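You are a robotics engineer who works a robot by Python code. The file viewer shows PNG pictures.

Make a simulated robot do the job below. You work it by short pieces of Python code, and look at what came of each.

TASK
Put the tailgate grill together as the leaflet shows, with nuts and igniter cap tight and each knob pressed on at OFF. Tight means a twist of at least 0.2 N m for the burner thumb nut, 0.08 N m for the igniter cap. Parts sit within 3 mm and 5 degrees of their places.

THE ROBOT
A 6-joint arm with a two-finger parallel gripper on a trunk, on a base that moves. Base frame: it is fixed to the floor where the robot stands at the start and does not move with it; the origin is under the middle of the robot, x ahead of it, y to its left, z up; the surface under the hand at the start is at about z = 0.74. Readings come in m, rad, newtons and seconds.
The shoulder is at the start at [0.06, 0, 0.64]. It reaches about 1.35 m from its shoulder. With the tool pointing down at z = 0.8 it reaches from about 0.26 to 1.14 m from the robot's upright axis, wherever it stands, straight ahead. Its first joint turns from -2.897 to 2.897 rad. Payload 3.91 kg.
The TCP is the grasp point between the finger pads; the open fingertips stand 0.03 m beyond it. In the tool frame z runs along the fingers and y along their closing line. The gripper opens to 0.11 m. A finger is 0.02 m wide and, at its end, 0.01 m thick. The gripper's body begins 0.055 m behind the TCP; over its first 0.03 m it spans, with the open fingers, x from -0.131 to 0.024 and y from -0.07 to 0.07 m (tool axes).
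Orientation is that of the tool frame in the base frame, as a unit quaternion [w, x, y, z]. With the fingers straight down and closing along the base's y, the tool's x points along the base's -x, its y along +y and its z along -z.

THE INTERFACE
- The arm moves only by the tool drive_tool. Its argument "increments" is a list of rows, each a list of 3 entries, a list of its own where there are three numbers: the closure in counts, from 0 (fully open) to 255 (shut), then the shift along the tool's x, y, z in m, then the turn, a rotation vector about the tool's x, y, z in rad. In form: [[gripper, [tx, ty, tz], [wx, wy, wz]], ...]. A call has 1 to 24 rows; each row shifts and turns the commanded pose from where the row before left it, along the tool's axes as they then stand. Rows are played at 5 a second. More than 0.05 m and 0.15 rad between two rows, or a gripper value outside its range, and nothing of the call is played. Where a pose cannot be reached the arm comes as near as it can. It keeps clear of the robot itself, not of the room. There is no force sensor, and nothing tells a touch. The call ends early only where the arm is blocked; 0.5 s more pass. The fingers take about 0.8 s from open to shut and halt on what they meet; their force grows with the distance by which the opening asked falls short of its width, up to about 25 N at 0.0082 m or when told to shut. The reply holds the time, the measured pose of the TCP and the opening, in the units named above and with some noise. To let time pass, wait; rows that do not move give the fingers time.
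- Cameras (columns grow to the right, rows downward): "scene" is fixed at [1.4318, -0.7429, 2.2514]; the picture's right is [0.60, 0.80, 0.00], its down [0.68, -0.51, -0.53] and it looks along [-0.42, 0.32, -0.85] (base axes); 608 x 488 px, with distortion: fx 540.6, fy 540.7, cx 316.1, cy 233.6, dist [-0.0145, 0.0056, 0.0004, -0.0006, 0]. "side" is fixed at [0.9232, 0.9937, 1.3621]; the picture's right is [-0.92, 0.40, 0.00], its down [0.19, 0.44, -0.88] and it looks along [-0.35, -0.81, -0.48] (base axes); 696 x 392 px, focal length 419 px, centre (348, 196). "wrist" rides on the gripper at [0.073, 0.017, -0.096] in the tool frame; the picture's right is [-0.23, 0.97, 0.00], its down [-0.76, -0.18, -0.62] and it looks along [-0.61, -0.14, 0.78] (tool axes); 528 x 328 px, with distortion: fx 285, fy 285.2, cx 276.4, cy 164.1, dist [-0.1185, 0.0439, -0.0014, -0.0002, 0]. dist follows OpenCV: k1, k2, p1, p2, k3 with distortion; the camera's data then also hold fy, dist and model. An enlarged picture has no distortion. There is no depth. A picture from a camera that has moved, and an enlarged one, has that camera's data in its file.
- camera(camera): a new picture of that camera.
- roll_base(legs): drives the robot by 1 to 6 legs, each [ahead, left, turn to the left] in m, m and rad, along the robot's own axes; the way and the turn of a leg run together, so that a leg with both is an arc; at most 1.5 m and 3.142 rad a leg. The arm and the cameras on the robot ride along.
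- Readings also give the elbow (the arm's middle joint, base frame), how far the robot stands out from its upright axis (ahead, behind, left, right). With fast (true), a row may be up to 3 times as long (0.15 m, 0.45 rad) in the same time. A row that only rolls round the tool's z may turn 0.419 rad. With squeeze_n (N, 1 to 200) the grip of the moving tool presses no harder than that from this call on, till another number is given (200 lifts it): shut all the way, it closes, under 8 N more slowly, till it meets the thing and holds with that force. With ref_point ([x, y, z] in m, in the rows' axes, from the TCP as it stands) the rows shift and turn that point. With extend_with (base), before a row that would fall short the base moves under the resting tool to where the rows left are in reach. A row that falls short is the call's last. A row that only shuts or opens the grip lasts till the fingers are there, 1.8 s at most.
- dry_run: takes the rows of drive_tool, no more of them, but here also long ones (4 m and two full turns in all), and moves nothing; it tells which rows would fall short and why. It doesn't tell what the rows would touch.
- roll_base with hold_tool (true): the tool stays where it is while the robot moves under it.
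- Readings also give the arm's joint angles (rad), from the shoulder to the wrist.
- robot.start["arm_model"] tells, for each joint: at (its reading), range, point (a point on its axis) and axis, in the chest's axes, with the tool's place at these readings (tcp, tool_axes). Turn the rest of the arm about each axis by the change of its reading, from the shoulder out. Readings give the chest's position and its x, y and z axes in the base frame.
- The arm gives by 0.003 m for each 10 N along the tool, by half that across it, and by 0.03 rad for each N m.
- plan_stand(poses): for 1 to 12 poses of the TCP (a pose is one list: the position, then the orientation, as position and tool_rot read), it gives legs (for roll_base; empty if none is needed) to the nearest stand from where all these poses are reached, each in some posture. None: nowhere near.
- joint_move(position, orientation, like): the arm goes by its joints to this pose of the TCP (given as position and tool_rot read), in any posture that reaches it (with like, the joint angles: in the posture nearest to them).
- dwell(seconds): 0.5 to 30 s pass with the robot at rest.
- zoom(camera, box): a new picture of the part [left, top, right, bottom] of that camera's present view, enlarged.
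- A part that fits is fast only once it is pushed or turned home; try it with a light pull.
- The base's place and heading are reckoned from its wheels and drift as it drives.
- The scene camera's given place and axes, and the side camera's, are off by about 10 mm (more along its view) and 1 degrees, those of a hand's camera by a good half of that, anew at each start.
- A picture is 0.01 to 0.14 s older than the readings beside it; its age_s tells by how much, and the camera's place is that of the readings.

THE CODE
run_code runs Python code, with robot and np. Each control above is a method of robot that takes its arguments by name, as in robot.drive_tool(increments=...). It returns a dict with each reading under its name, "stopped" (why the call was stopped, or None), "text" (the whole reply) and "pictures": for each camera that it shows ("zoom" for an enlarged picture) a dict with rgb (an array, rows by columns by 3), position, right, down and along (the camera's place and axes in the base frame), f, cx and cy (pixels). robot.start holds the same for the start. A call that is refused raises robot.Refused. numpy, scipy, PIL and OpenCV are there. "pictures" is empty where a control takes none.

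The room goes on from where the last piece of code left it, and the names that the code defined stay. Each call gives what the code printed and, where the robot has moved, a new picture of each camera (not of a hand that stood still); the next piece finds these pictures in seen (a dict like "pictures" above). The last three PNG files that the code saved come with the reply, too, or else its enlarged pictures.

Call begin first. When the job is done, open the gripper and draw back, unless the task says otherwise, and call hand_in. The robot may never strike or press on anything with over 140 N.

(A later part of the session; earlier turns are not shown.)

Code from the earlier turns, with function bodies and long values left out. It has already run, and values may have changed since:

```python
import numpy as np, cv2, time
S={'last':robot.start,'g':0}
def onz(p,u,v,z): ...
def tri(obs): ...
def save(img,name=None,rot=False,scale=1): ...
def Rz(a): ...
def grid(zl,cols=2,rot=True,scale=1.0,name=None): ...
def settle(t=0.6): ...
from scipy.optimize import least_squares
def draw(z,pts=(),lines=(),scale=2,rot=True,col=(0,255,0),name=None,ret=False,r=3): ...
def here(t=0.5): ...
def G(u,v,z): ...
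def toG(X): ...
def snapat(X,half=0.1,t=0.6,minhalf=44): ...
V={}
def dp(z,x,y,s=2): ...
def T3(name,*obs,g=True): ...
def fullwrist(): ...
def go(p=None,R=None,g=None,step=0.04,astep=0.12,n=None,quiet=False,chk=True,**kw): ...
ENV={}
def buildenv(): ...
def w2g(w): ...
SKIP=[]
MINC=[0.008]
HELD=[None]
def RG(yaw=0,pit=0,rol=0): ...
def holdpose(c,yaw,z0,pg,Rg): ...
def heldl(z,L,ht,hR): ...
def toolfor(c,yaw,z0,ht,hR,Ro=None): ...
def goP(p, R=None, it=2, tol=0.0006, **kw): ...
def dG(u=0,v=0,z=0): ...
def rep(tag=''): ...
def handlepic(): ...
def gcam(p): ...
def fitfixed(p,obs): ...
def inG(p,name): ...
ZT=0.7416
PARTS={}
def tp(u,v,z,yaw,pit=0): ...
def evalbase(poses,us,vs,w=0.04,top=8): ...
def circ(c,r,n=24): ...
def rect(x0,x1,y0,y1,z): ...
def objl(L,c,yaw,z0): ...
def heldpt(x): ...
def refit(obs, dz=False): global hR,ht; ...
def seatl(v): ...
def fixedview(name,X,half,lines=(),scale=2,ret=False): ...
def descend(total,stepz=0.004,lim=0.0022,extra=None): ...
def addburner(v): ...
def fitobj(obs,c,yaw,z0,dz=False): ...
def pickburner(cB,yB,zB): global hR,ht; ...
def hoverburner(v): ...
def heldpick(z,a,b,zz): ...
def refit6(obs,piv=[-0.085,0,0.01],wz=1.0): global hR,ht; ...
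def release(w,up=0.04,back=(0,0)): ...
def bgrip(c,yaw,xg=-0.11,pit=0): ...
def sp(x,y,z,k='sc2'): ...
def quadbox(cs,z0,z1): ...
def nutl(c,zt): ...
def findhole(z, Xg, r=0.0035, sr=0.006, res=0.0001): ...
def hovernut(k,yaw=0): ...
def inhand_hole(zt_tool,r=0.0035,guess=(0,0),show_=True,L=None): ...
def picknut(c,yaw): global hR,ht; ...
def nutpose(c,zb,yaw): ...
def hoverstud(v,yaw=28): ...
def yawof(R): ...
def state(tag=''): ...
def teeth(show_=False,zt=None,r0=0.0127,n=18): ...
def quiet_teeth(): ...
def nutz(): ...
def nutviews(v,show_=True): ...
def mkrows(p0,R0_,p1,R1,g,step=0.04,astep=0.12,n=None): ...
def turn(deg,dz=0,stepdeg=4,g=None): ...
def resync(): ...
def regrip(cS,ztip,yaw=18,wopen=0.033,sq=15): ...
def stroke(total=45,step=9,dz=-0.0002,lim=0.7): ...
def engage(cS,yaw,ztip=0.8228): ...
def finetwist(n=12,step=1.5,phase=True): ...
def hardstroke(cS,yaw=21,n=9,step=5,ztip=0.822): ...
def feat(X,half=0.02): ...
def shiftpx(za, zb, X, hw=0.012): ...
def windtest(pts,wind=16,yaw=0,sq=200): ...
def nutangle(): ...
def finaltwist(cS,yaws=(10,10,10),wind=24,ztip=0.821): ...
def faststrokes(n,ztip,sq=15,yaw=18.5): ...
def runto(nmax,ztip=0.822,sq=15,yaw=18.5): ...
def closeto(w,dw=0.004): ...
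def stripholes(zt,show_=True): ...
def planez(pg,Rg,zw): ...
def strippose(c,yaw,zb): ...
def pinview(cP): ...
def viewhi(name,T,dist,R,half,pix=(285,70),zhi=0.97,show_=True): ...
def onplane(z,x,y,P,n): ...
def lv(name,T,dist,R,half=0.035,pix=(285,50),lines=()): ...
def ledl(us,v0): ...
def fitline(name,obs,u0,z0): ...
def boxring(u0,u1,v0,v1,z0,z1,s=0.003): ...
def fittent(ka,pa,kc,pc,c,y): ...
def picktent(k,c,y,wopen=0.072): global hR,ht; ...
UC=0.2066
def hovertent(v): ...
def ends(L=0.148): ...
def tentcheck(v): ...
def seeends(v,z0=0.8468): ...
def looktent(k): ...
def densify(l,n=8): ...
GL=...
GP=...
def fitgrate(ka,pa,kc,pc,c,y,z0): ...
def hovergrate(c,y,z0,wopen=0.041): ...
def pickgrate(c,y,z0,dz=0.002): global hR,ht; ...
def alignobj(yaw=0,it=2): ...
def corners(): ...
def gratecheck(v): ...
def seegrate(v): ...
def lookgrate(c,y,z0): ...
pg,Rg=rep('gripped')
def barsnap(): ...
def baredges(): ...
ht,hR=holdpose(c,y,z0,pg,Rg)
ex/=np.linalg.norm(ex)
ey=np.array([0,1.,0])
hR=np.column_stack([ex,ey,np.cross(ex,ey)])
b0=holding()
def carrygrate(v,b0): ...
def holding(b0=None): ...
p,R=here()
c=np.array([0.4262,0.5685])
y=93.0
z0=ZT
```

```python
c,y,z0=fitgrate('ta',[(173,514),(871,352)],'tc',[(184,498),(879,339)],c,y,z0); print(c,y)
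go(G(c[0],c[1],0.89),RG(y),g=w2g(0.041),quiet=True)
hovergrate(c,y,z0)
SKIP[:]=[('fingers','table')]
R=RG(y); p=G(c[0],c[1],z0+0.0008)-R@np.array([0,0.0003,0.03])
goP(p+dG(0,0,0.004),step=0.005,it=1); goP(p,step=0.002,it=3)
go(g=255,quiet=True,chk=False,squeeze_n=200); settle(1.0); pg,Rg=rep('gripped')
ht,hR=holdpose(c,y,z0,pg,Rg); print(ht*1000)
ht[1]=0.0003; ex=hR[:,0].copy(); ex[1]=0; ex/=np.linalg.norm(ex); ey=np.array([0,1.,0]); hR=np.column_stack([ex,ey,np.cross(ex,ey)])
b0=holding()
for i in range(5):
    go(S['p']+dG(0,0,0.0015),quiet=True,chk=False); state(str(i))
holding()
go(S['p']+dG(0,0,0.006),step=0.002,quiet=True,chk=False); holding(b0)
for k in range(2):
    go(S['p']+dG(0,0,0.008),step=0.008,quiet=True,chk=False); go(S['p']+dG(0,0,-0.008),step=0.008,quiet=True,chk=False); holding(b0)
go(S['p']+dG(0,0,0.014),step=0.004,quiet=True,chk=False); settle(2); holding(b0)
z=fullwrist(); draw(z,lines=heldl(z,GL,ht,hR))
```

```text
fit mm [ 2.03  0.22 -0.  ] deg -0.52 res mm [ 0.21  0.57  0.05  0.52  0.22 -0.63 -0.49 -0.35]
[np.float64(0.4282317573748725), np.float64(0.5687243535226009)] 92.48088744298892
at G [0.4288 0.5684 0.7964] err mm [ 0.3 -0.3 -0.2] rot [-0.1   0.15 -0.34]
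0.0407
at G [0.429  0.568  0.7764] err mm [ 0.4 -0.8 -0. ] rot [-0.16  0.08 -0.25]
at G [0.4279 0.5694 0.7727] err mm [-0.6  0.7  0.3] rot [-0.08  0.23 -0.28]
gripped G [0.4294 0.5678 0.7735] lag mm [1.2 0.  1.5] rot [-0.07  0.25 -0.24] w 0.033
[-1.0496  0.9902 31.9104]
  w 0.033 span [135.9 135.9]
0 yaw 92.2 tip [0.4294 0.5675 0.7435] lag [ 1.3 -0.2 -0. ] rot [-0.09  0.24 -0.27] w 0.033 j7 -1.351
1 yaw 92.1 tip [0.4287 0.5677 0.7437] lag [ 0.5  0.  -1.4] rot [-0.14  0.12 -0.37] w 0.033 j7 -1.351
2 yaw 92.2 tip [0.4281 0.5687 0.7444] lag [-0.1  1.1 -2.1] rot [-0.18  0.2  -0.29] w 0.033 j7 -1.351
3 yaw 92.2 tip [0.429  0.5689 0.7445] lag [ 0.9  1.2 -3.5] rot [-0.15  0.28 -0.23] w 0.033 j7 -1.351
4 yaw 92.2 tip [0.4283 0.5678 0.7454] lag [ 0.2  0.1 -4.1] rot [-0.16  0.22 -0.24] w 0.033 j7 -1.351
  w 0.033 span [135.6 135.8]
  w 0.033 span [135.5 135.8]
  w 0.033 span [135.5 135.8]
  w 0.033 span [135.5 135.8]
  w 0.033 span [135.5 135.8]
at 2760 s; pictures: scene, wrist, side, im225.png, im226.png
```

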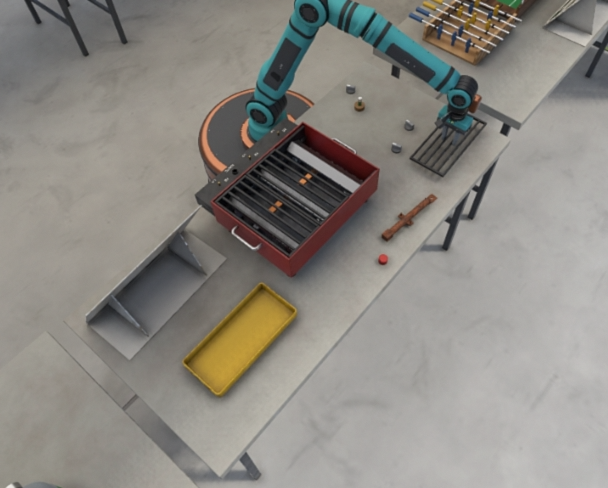

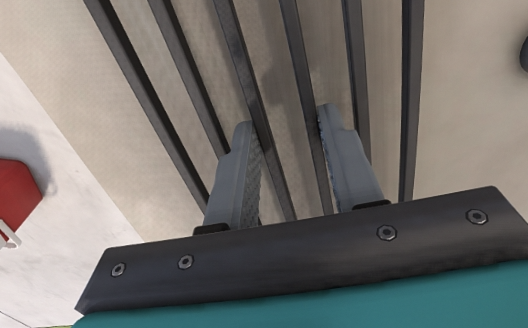

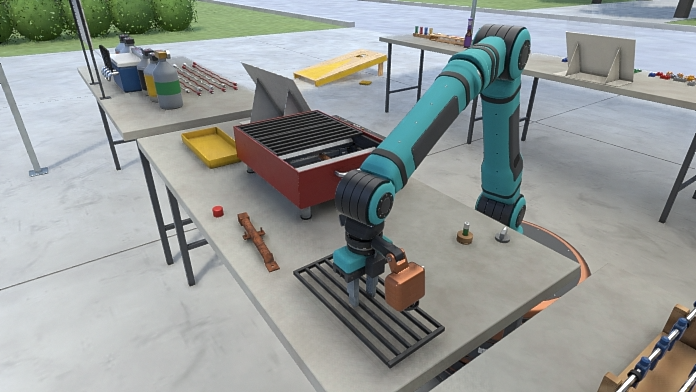

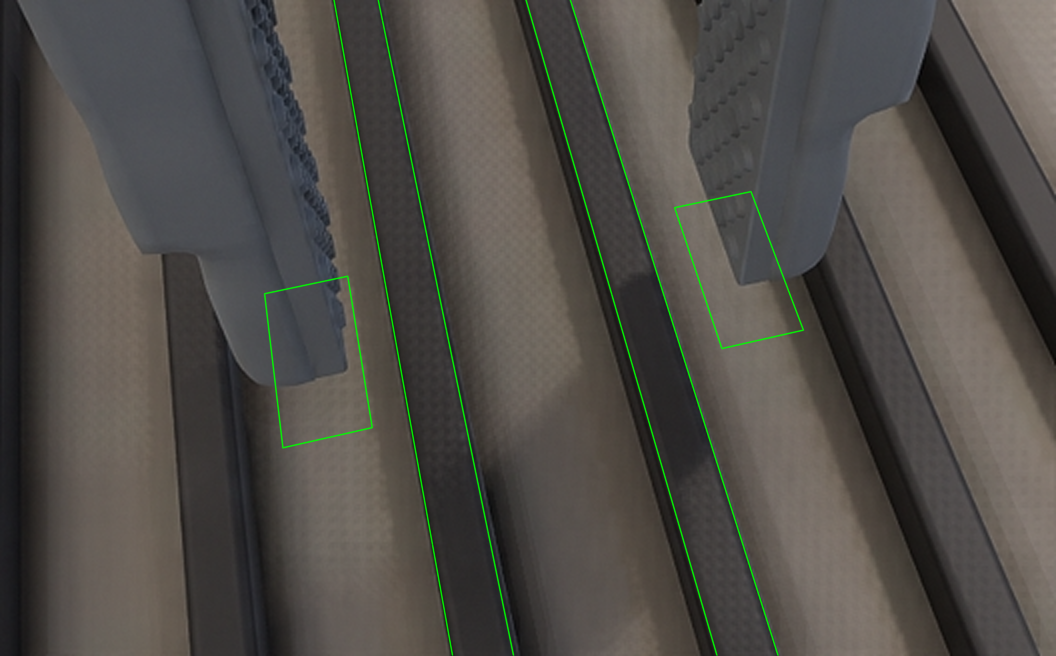

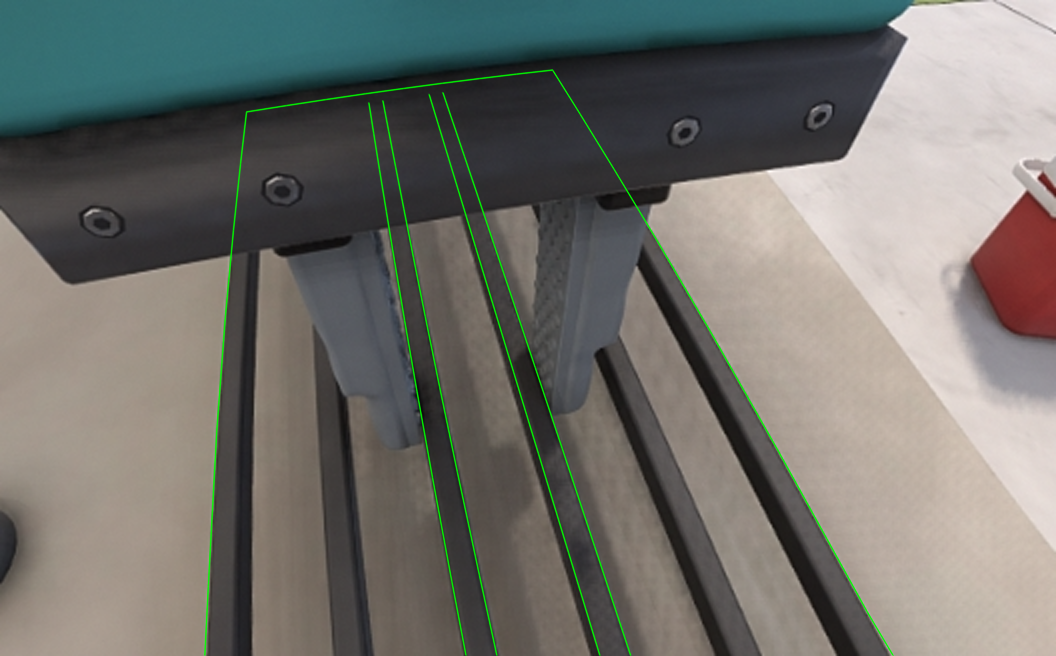

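```python
HELD[0]=ht+GP@hR.T; SKIP[:]=[]; MINC[0]=0.006
carrygrate(0.1402,b0); gratecheck(0.14)
```

```text
w 0.033 span [135.5 135.7]
  w 0.033 span [135.4 135.7]
  w 0.033 span [129.5 135.6]
  w 0.033 span [139.4 139.2]
  clr (0.0165, 'held', 'grateM', 1.0)
obj rot [ 0.15  0.04 -0.05]
  clr (0.0073, 'held', 'grateM', 1.0)
at G [0.2055 0.1398 0.9374] err mm [-0.1 -0.1  0.5] rot [ 0.3   0.07 -0.18]
corners [[0.0514, 0.0724, 0.9054], [0.0516, 0.2084, 0.9056], [0.3614, 0.0719, 0.9054], [0.3616, 0.2079, 0.9057]]
corners [[0.0514, 0.0724, 0.9054], [0.0516, 0.2084, 0.9057], [0.3614, 0.0719, 0.9055], [0.3616, 0.2079, 0.9057]]
at 2782 s; pictures: scene, wrist, side, im227.png, im228.png, im229.png
```

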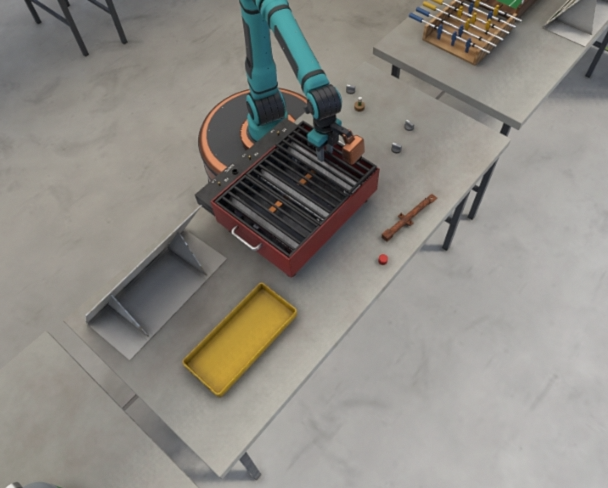

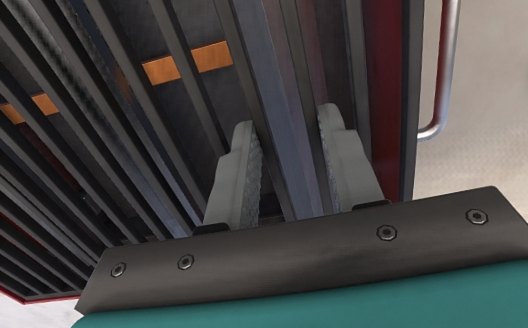

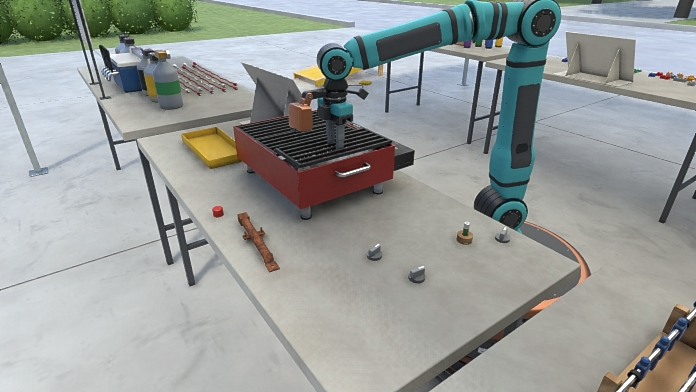

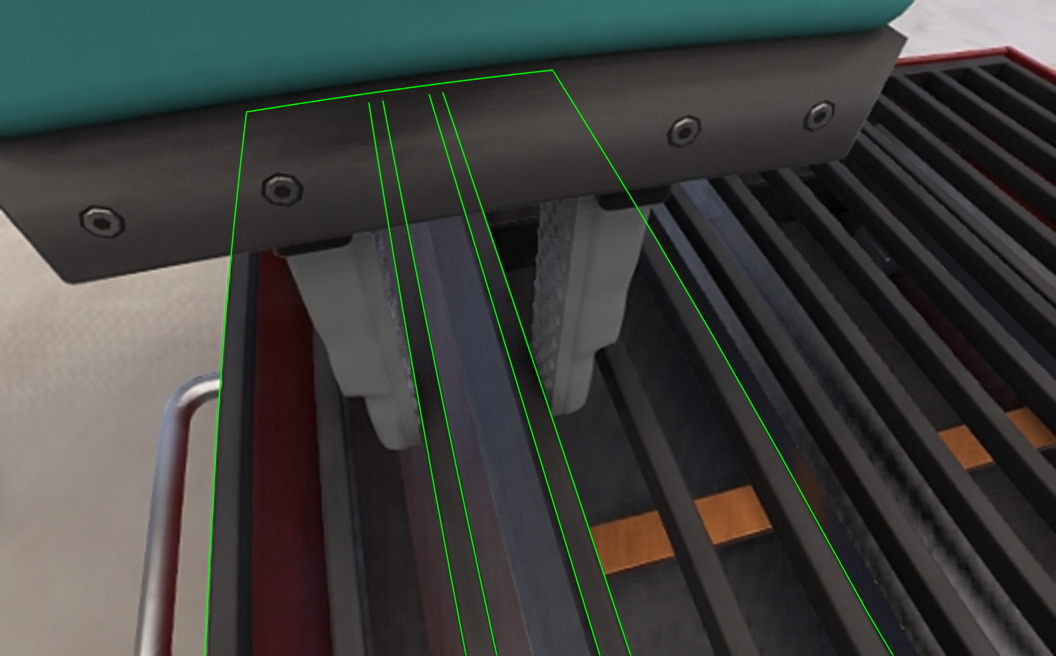

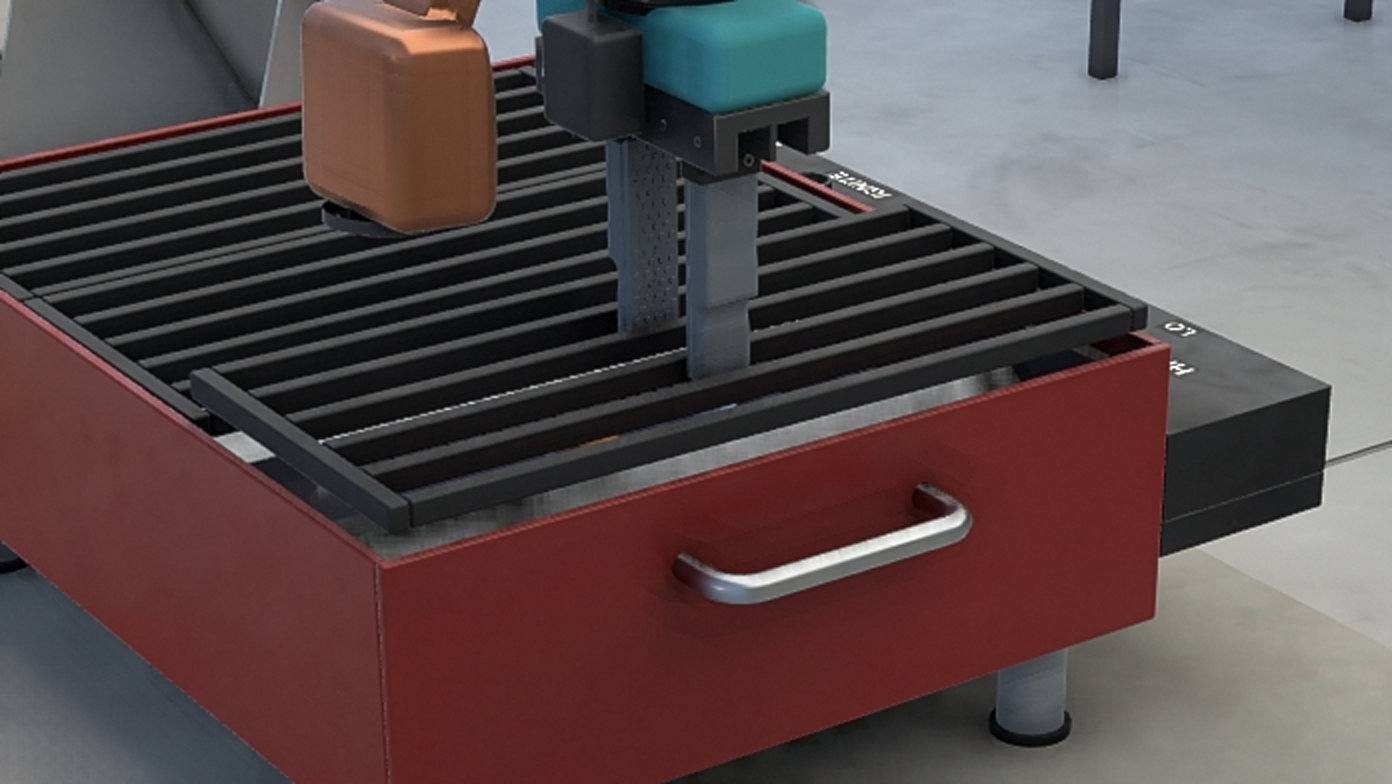

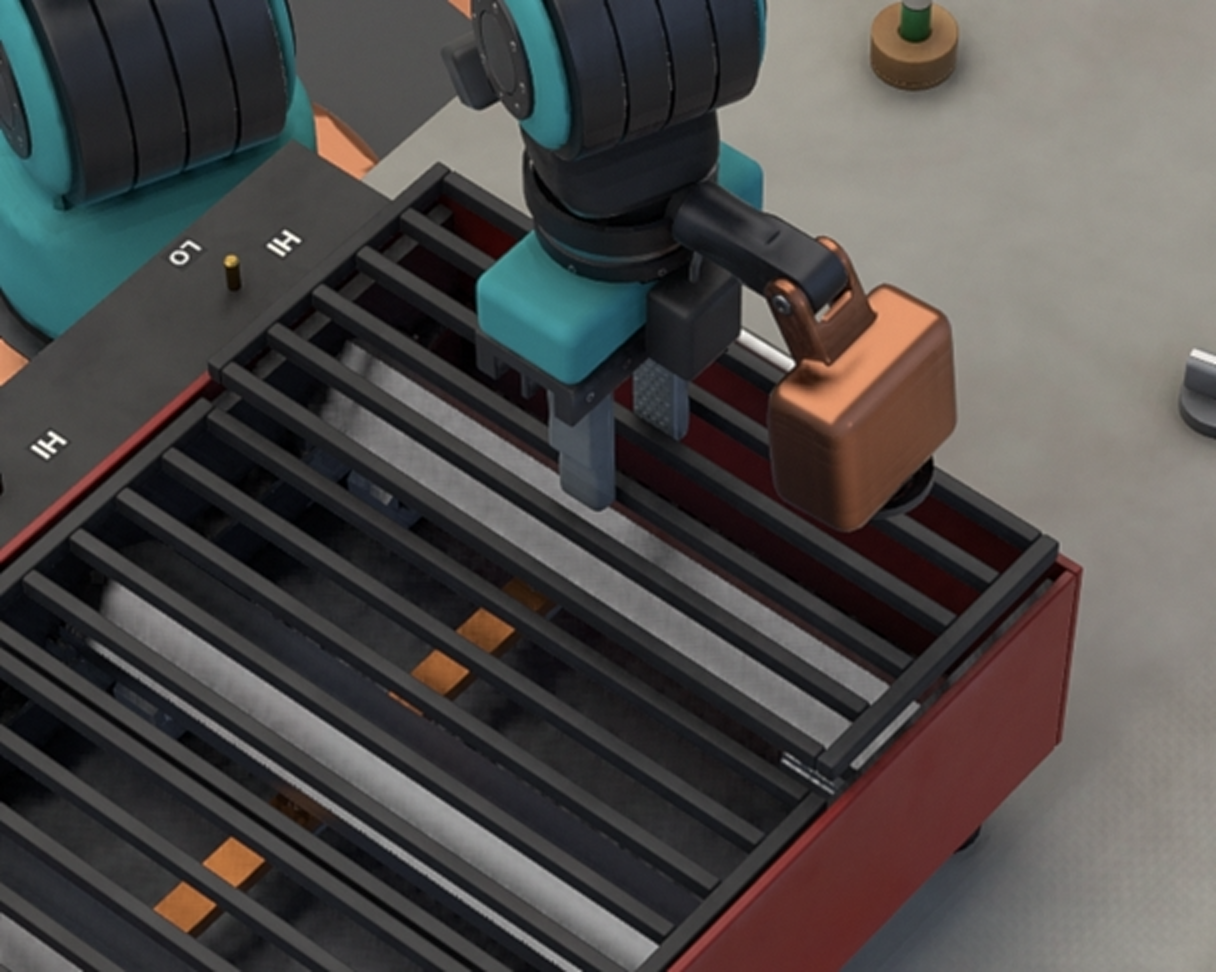

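```python
go(S['p']+dG(0.0003,0,0),Rz(0.2)@S['R'],quiet=True,chk=False)
descend(0.0135,0.0022,lim=0.004); corners()
descend(0.007,0.0014,lim=0.0022); corners(); p,R=here()
if toG(p+R@ht)[2]<0.8915:
    release(0.041,up=0.03); go(S['p']+dG(0,0,0.05),step=0.03,quiet=True,chk=False); MINC[0]=0.006
    seegrate(0.14)
else: gratecheck(0.14)
```

```text
obj [0.206  0.1404 0.9034] lag [-0.4  0.2 -1.6] rot [ 0.34  0.07 -0.37]
  obj [0.206  0.1407 0.9005] lag [-0.4  0.5 -2.6] rot [ 0.36  0.   -0.35]
  obj [0.207  0.1408 0.8989] lag [ 0.5  0.6 -2.3] rot [ 0.36  0.01 -0.33]
  obj [0.2063 0.1405 0.8985] lag [-0.2  0.4 -0.8] rot [ 0.32  0.01 -0.33]
  obj [0.2062 0.1402 0.8967] lag [-0.2  0.  -0.7] rot [ 0.36  0.04 -0.36]
  obj [0.2062 0.1391 0.894 ] lag [-0.3 -1.  -1.6] rot [ 0.37  0.06 -0.36]
  obj [0.2063 0.1406 0.8925] lag [-0.2  0.5 -1.1] rot [ 0.35 -0.03 -0.35]
corners [[0.0512, 0.0728, 0.8923], [0.0514, 0.2088, 0.8927], [0.3612, 0.0724, 0.8925], [0.3614, 0.2084, 0.8929]]
  obj [0.2067 0.1403 0.8913] lag [ 0.2  0.1 -0.9] rot [ 0.38  0.01 -0.32]
  obj [0.2065 0.14   0.8893] lag [ 0.  -0.1 -1.5] rot [ 0.33  0.01 -0.35]
  obj [0.206  0.1403 0.8887] lag [-0.5  0.1 -0.7] rot [ 0.34  0.06 -0.34]
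  obj [0.2061 0.1404 0.8887] lag [-0.4  0.3  0.7] rot [ 0.33  0.03 -0.34]
  obj [0.2061 0.1404 0.8887] lag [-0.4  0.3  2.1] rot [ 0.32  0.04 -0.34]
  contact
corners [[0.051, 0.0726, 0.8887], [0.0512, 0.2086, 0.8889], [0.361, 0.0722, 0.8885], [0.3612, 0.2082, 0.8887]]
at 2807 s; pictures: scene, wrist, side, im230.png, im231.png
```

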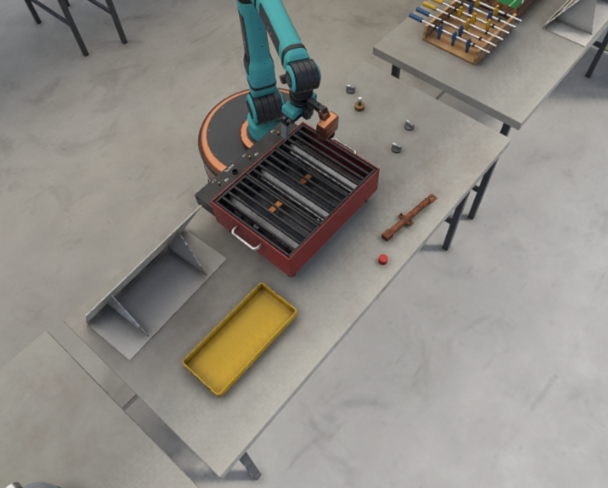

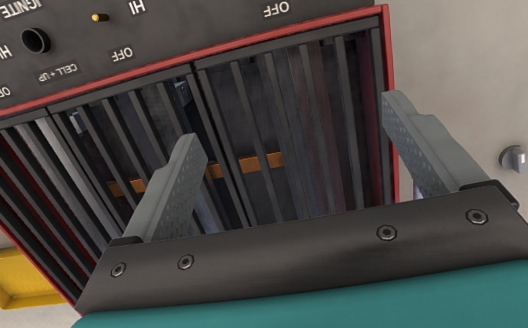

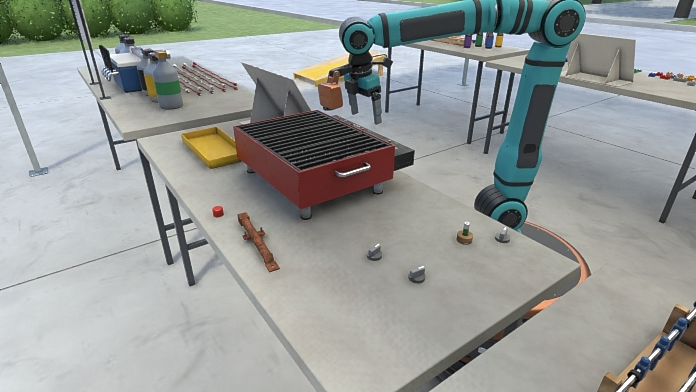

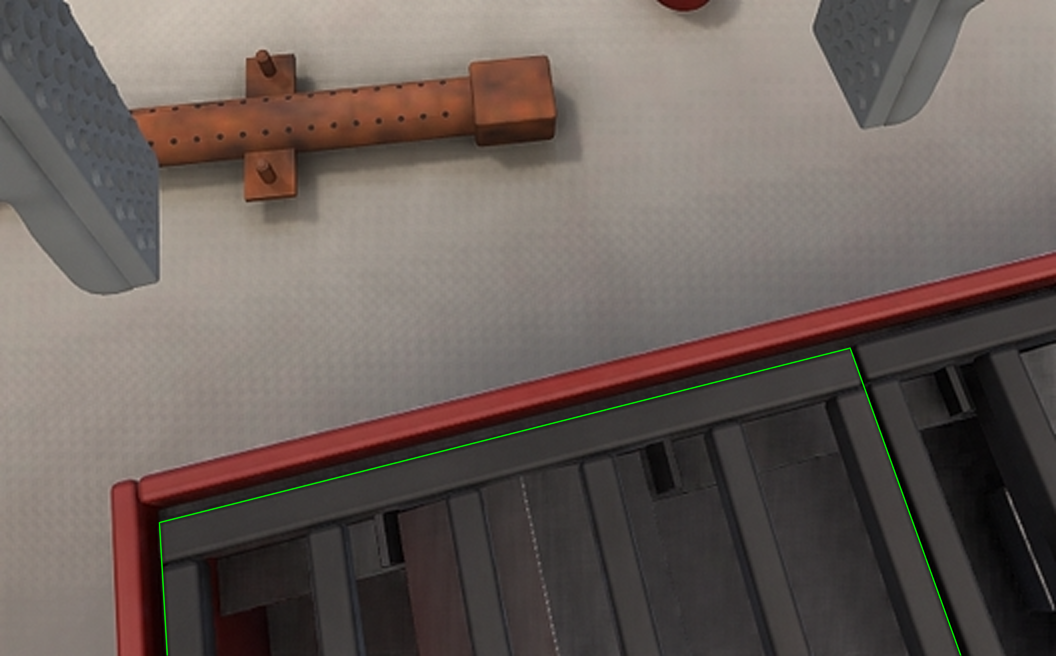

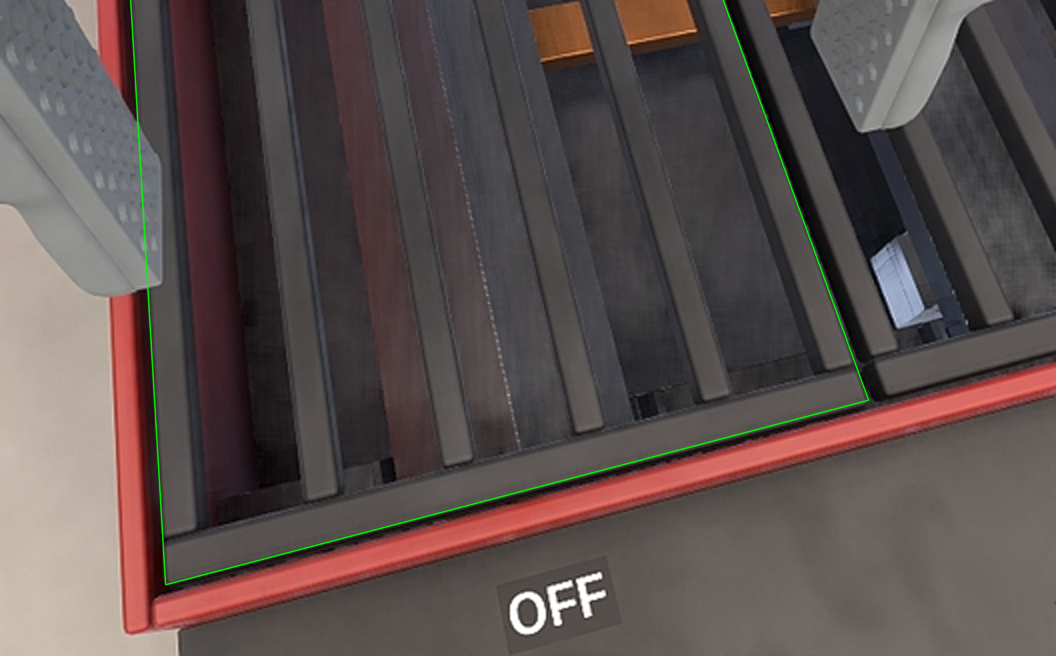

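```python
ENV['grateL']=np.array([UC,0.14,0.889])+GP; buildenv()
ims=[];ims2=[]
for nm,v in (('L',0.14),('M',0.0),('T',-0.07),('R',-0.14)):
    z=viewhi('st'+nm,G(0,v,0.885),0.17,RG(0,0),0.018,pix=(285,55),zhi=0.98,show_=False); ims.append(z)
grid(ims)
for nm,v in (('R',-0.14),('T',-0.07),('M',0.0),('L',0.14)):
    z=viewhi('su'+nm,G(0,v,0.885),0.17,RG(-80,8),0.018,pix=(285,75),zhi=0.98,show_=False); ims2.append(z)
grid(ims2[::-1])
```

```text
clr (0.0148, 'fingers', 'walls', 1.0)
  clr (0.0148, 'fingers', 'walls', 1.0)
  clr (0.0148, 'fingers', 'walls', 0.17)
  clr (0.0148, 'fingers', 'walls', 0.17)
  clr (0.0106, 'fingers', 'grateR', 0.61)
  clr (0.0111, 'fingers', 'grateM', 1.0)
  clr (0.0112, 'fingers', 'grateM', 0.17)
  clr (0.0112, 'fingers', 'grateL', 1.0)
at 2826 s; pictures: scene, wrist, side, im232.png, im233.png
```

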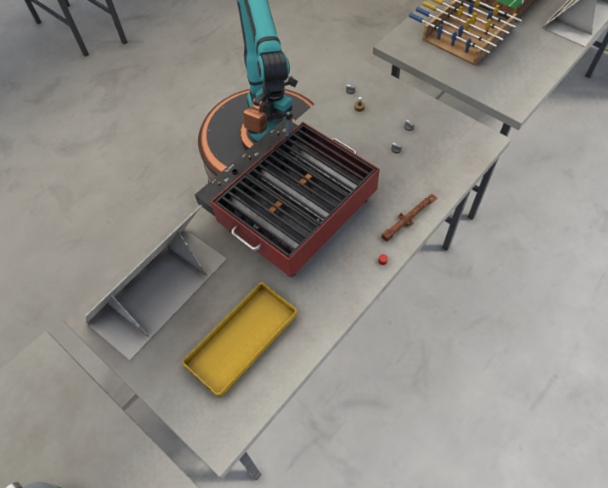

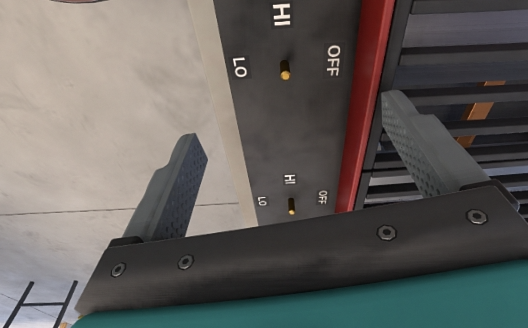

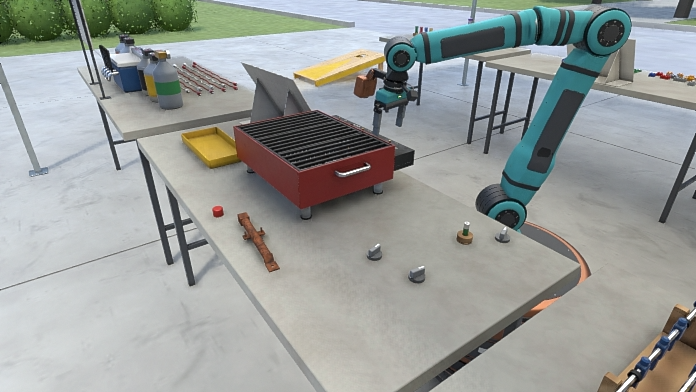

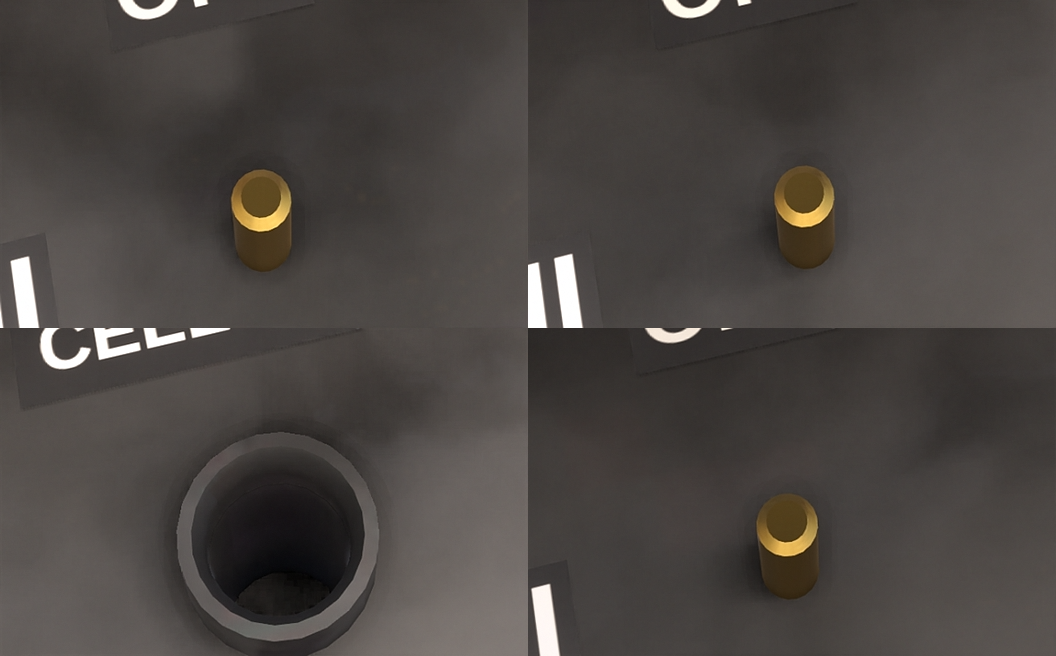

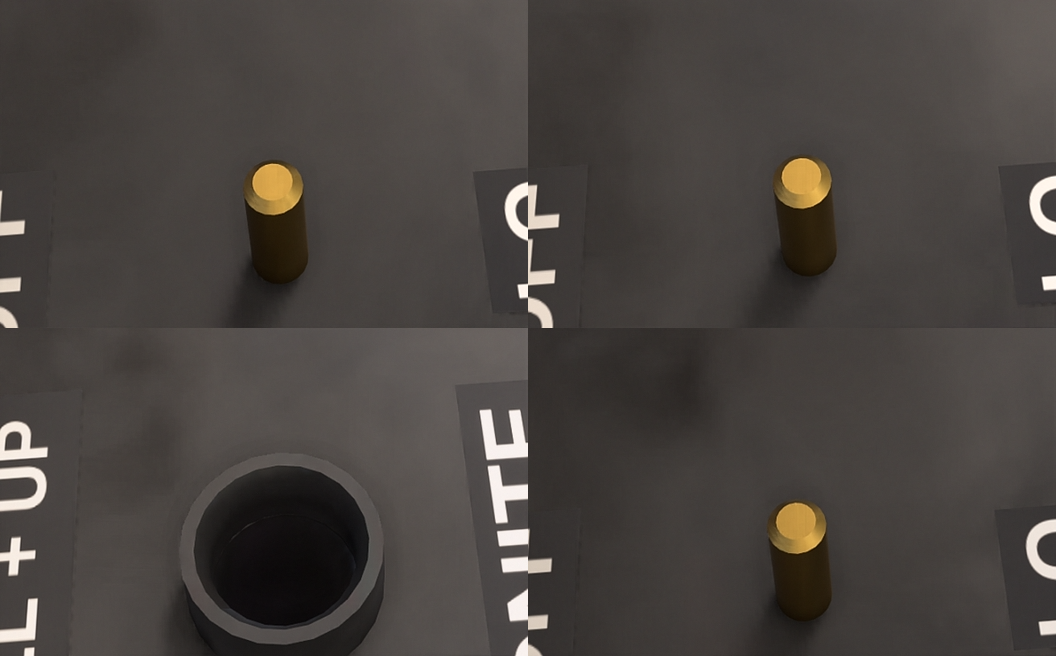

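```python
STEM={}
for nm,a,b in (('L',(260.5,196.5),(272,181.5)),('M',(804-528,193),(802-528,176)),('R',(787-528,521-328),(796-528,520-328)),('T',(278,537-328),(281.5,549-328))):
    X,e=tri([dp(V['st'+nm],*a,s=1),dp(V['su'+nm],*b,s=1)]); STEM[nm]=toG(X); print(nm,STEM[nm],(e*1000).round(1))
z=V['stT']; zt=STEM['T'][2]
for a,b in (((177,540),(379,534)),((191,540),(365,534))):
    print('dia',np.linalg.norm(onz(*dp(z,a[0],a[1]-328,s=1),zt)-onz(*dp(z,b[0],b[1]-328,s=1),zt)))
z=V['stL']; print('stem dia',np.linalg.norm(onz(*dp(z,232,201,s=1),0.884)-onz(*dp(z,291,200,s=1),0.884)))
z=V['suL']; print('stem base',toG(onz(*dp(z,279,256,s=1),0.8655)))
go(S['p']+dG(0,0,0.04),quiet=True); go(R=RG(0,0),quiet=True)
k=PARTS['knob1']
viewhi('k1a',G(k[0],k[1],0.757),0.18,RG(0,-8),0.03,pix=(285,45),zhi=0.98)
viewhi('k1b',G(k[0],k[1],0.757),0.19,RG(-90,25),0.03,pix=(285,75),zhi=0.90);
```

```text
L [-0.0011  0.1397  0.8809] [0.2 0.2]
M [-0.0011 -0.0018  0.879 ] [0.2 0.2]
R [-0.0006 -0.1407  0.8796] [0.4 0.4]
T [-0.0008 -0.0713  0.8711] [0.1 0.1]
dia 0.021094138677664256
dia 0.018171345677453845
stem dia 0.005727029943680045
stem base [-0.0009  0.1397  0.8655]
at 2839 s; pictures: scene, wrist, side, im234.png, im235.png
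```

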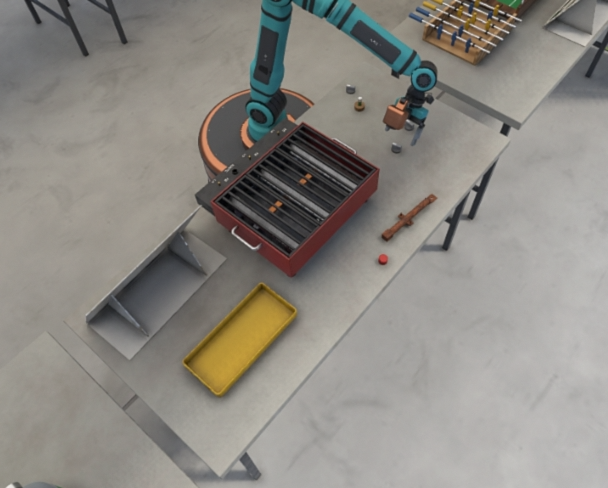

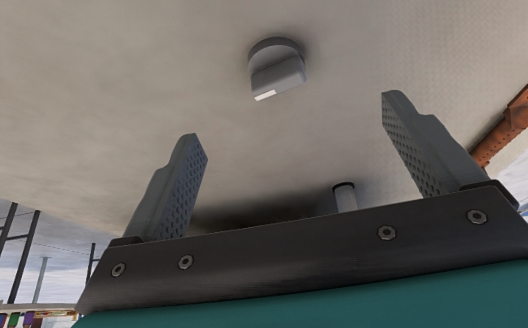

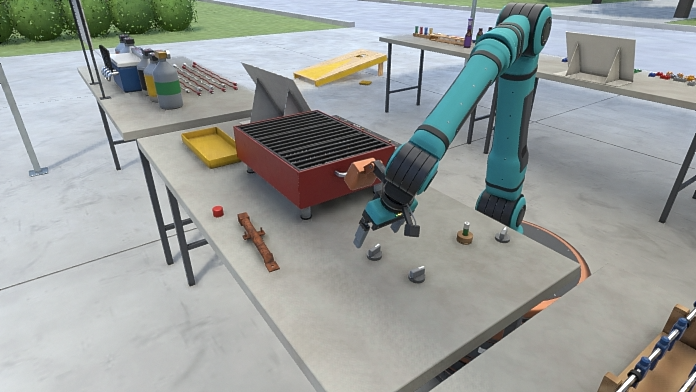

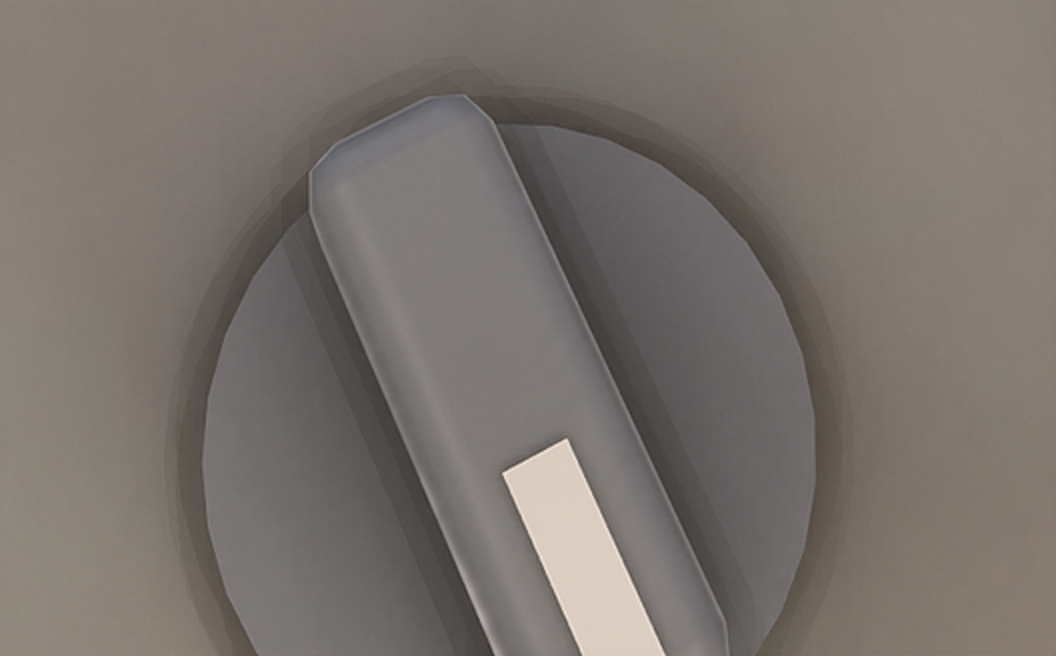

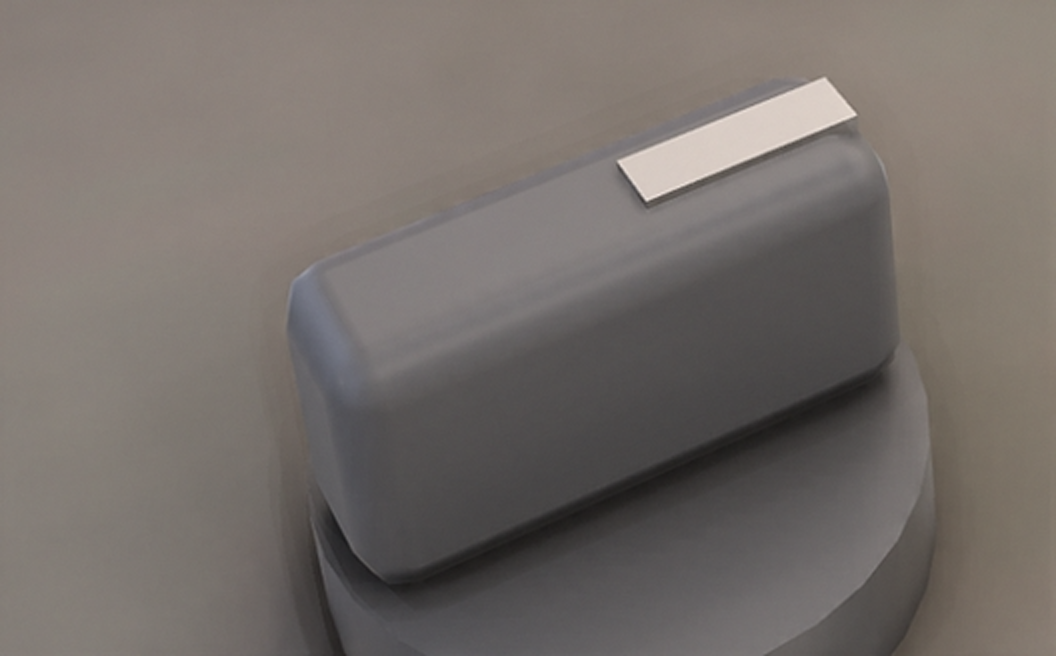

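```python
V['k1b']=snapat(G(k[0]-0.003,k[1]+0.002,0.757),0.045); save(V['k1b'],rot=True,scale=2)
viewhi('k1a',G(k[0]-0.003,k[1]+0.002,0.757),0.19,RG(0,-8),0.045,pix=(285,50),zhi=0.90);
```

```text
at 2844 s; pictures: scene, wrist, side, im236.png, im237.png
```

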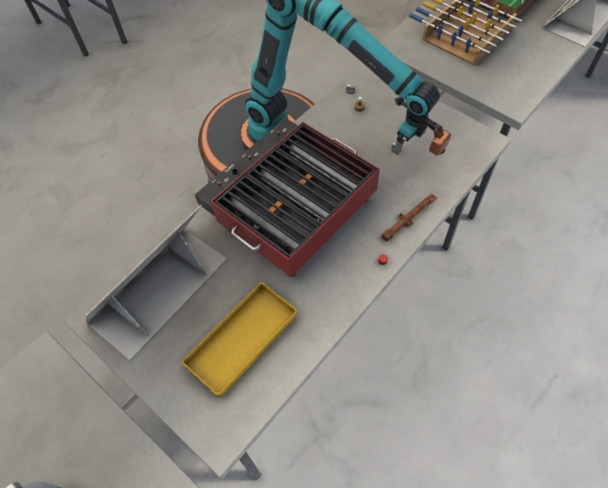

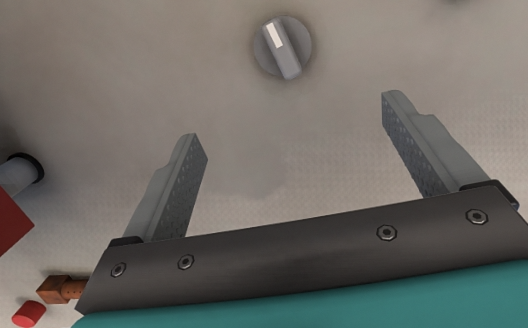

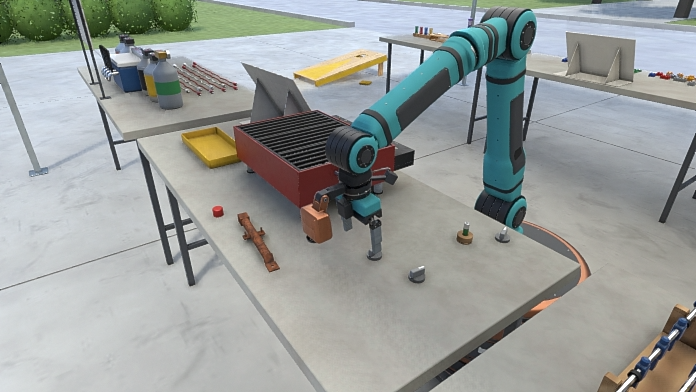

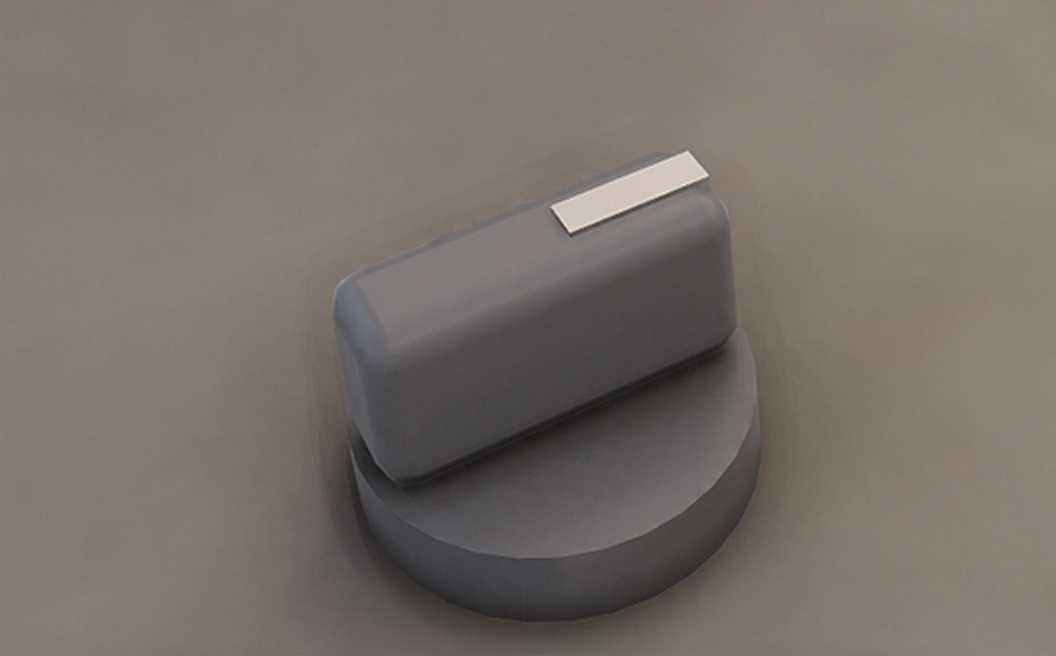

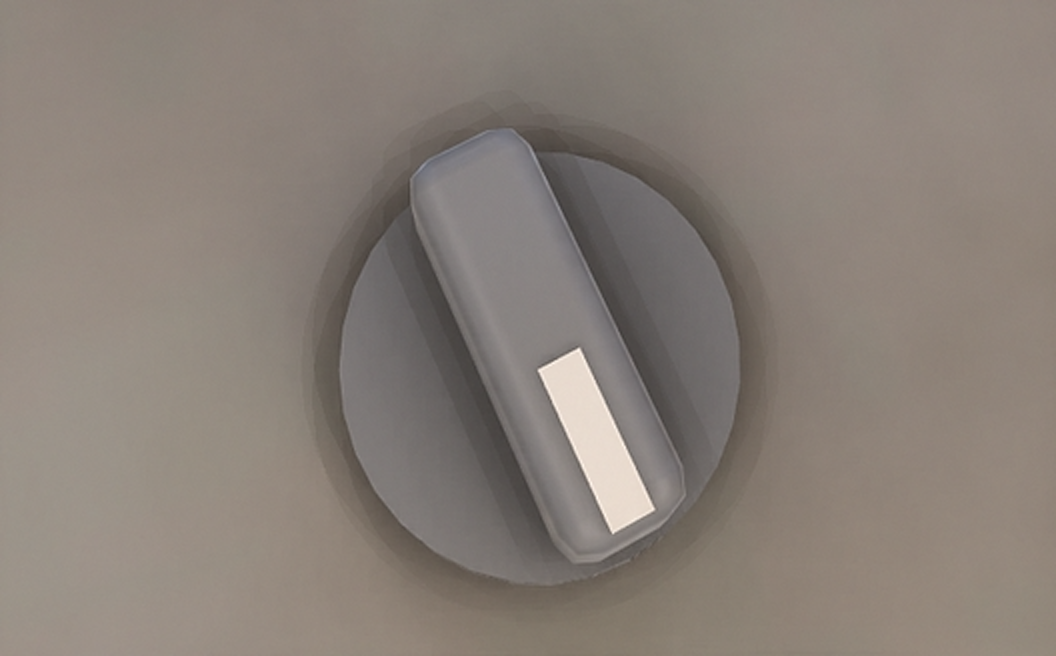

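```python
M=[toG(T3('m',('k1a',*a),('k1b',*b))) for a,b in (((538,370),(571,234)),((581,348),(552,207)),((655,510),(689,151)),((612,533),(708,175)))]
M=np.array(M); print(np.linalg.norm(M[0]-M[1]),np.linalg.norm(M[1]-M[2]))
def fitcirc(obs,c,zz,r,freez=True):
    def f(x):
        return [(np.linalg.norm(toG(onz(*dp(V[k],a,b),x[2] if freez else zz))[:2]-x[:2])-x[3])*1000 for k,a,b in obs]+[(x[2]-zz)*(1 if freez else 1000)]
    s=least_squares(f,[c[0],c[1],zz,r],x_scale=0.001); print('circle',s.x.round(4),s.fun.round(2)); return s.x
top=[('k1a',340,370),('k1a',740,360),('k1a',590,157),('k1a',690,220),('k1a',380,235),('k1a',430,548),('k1a',700,490),('k1b',545,559),('k1b',756,400),('k1b',700,497),('k1b',400,515),('k1b',460,547)]
x=fitcirc(top,k[:2],0.7496,0.018)
xb=fitcirc([('k1b',545,622),('k1b',420,583),('k1b',690,565),('k1b',750,490),('k1b',370,525)],k[:2],ZT,0.018,freez=False)
zm=M[:,2].mean()
Mm=np.array([toG(onz(*dp(V['k1a'],*a),zm)) for a in ((538,370),(581,348),(655,510),(612,533))]); d=(Mm[2]+Mm[3]-Mm[0]-Mm[1])[:2]; d/=np.linalg.norm(d); print('pointer',np.degrees(np.arctan2(d[1],d[0])))
for m in Mm: print(((m[:2]-x[:2])@d).round(4),np.cross(d,m[:2]-x[:2]).round(4))
for q in ((412,200),(535,155),(684,475),(556,545),(460,145),(620,553)):
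    m=toG(onz(*dp(V['k1a'],*q),zm-0.003)); print('fin',((m[:2]-x[:2])@d).round(4),np.cross(d,m[:2]-x[:2]).round(4))
```

```text
m [0.2903 0.4398 0.7662] res mm [0.1 0.1]
m [0.2912 0.4358 0.7661] res mm [0.1 0.1]
m [0.2776 0.4327 0.7663] res mm [0.1 0.1]
m [0.2768 0.4366 0.7664] res mm [0. 0.]
0.004097541678449276 0.01394582579021474
circle [0.2938 0.4385 0.7481 0.019 ] [-0.11  0.01  0.02  0.17  0.09  0.01 -0.22  0.18  0.08  0.07 -0.24 -0.06 -0.  ]
circle [0.2941 0.44   0.7416 0.0184] [ 0.25 -0.09 -0.3   0.15 -0.01  0.  ]
pointer -167.24126039520334
0.0031 -0.002
0.0031 0.0021
0.0171 0.0021
0.017 -0.0019
fin -0.0152 -0.0058
fin -0.0139 0.006
fin 0.0157 0.0058
fin 0.0157 -0.0063
fin -0.0177 0.0001
fin 0.0186 -0.0018
at 2844 s; pictures: none, as the robot has not moved
```

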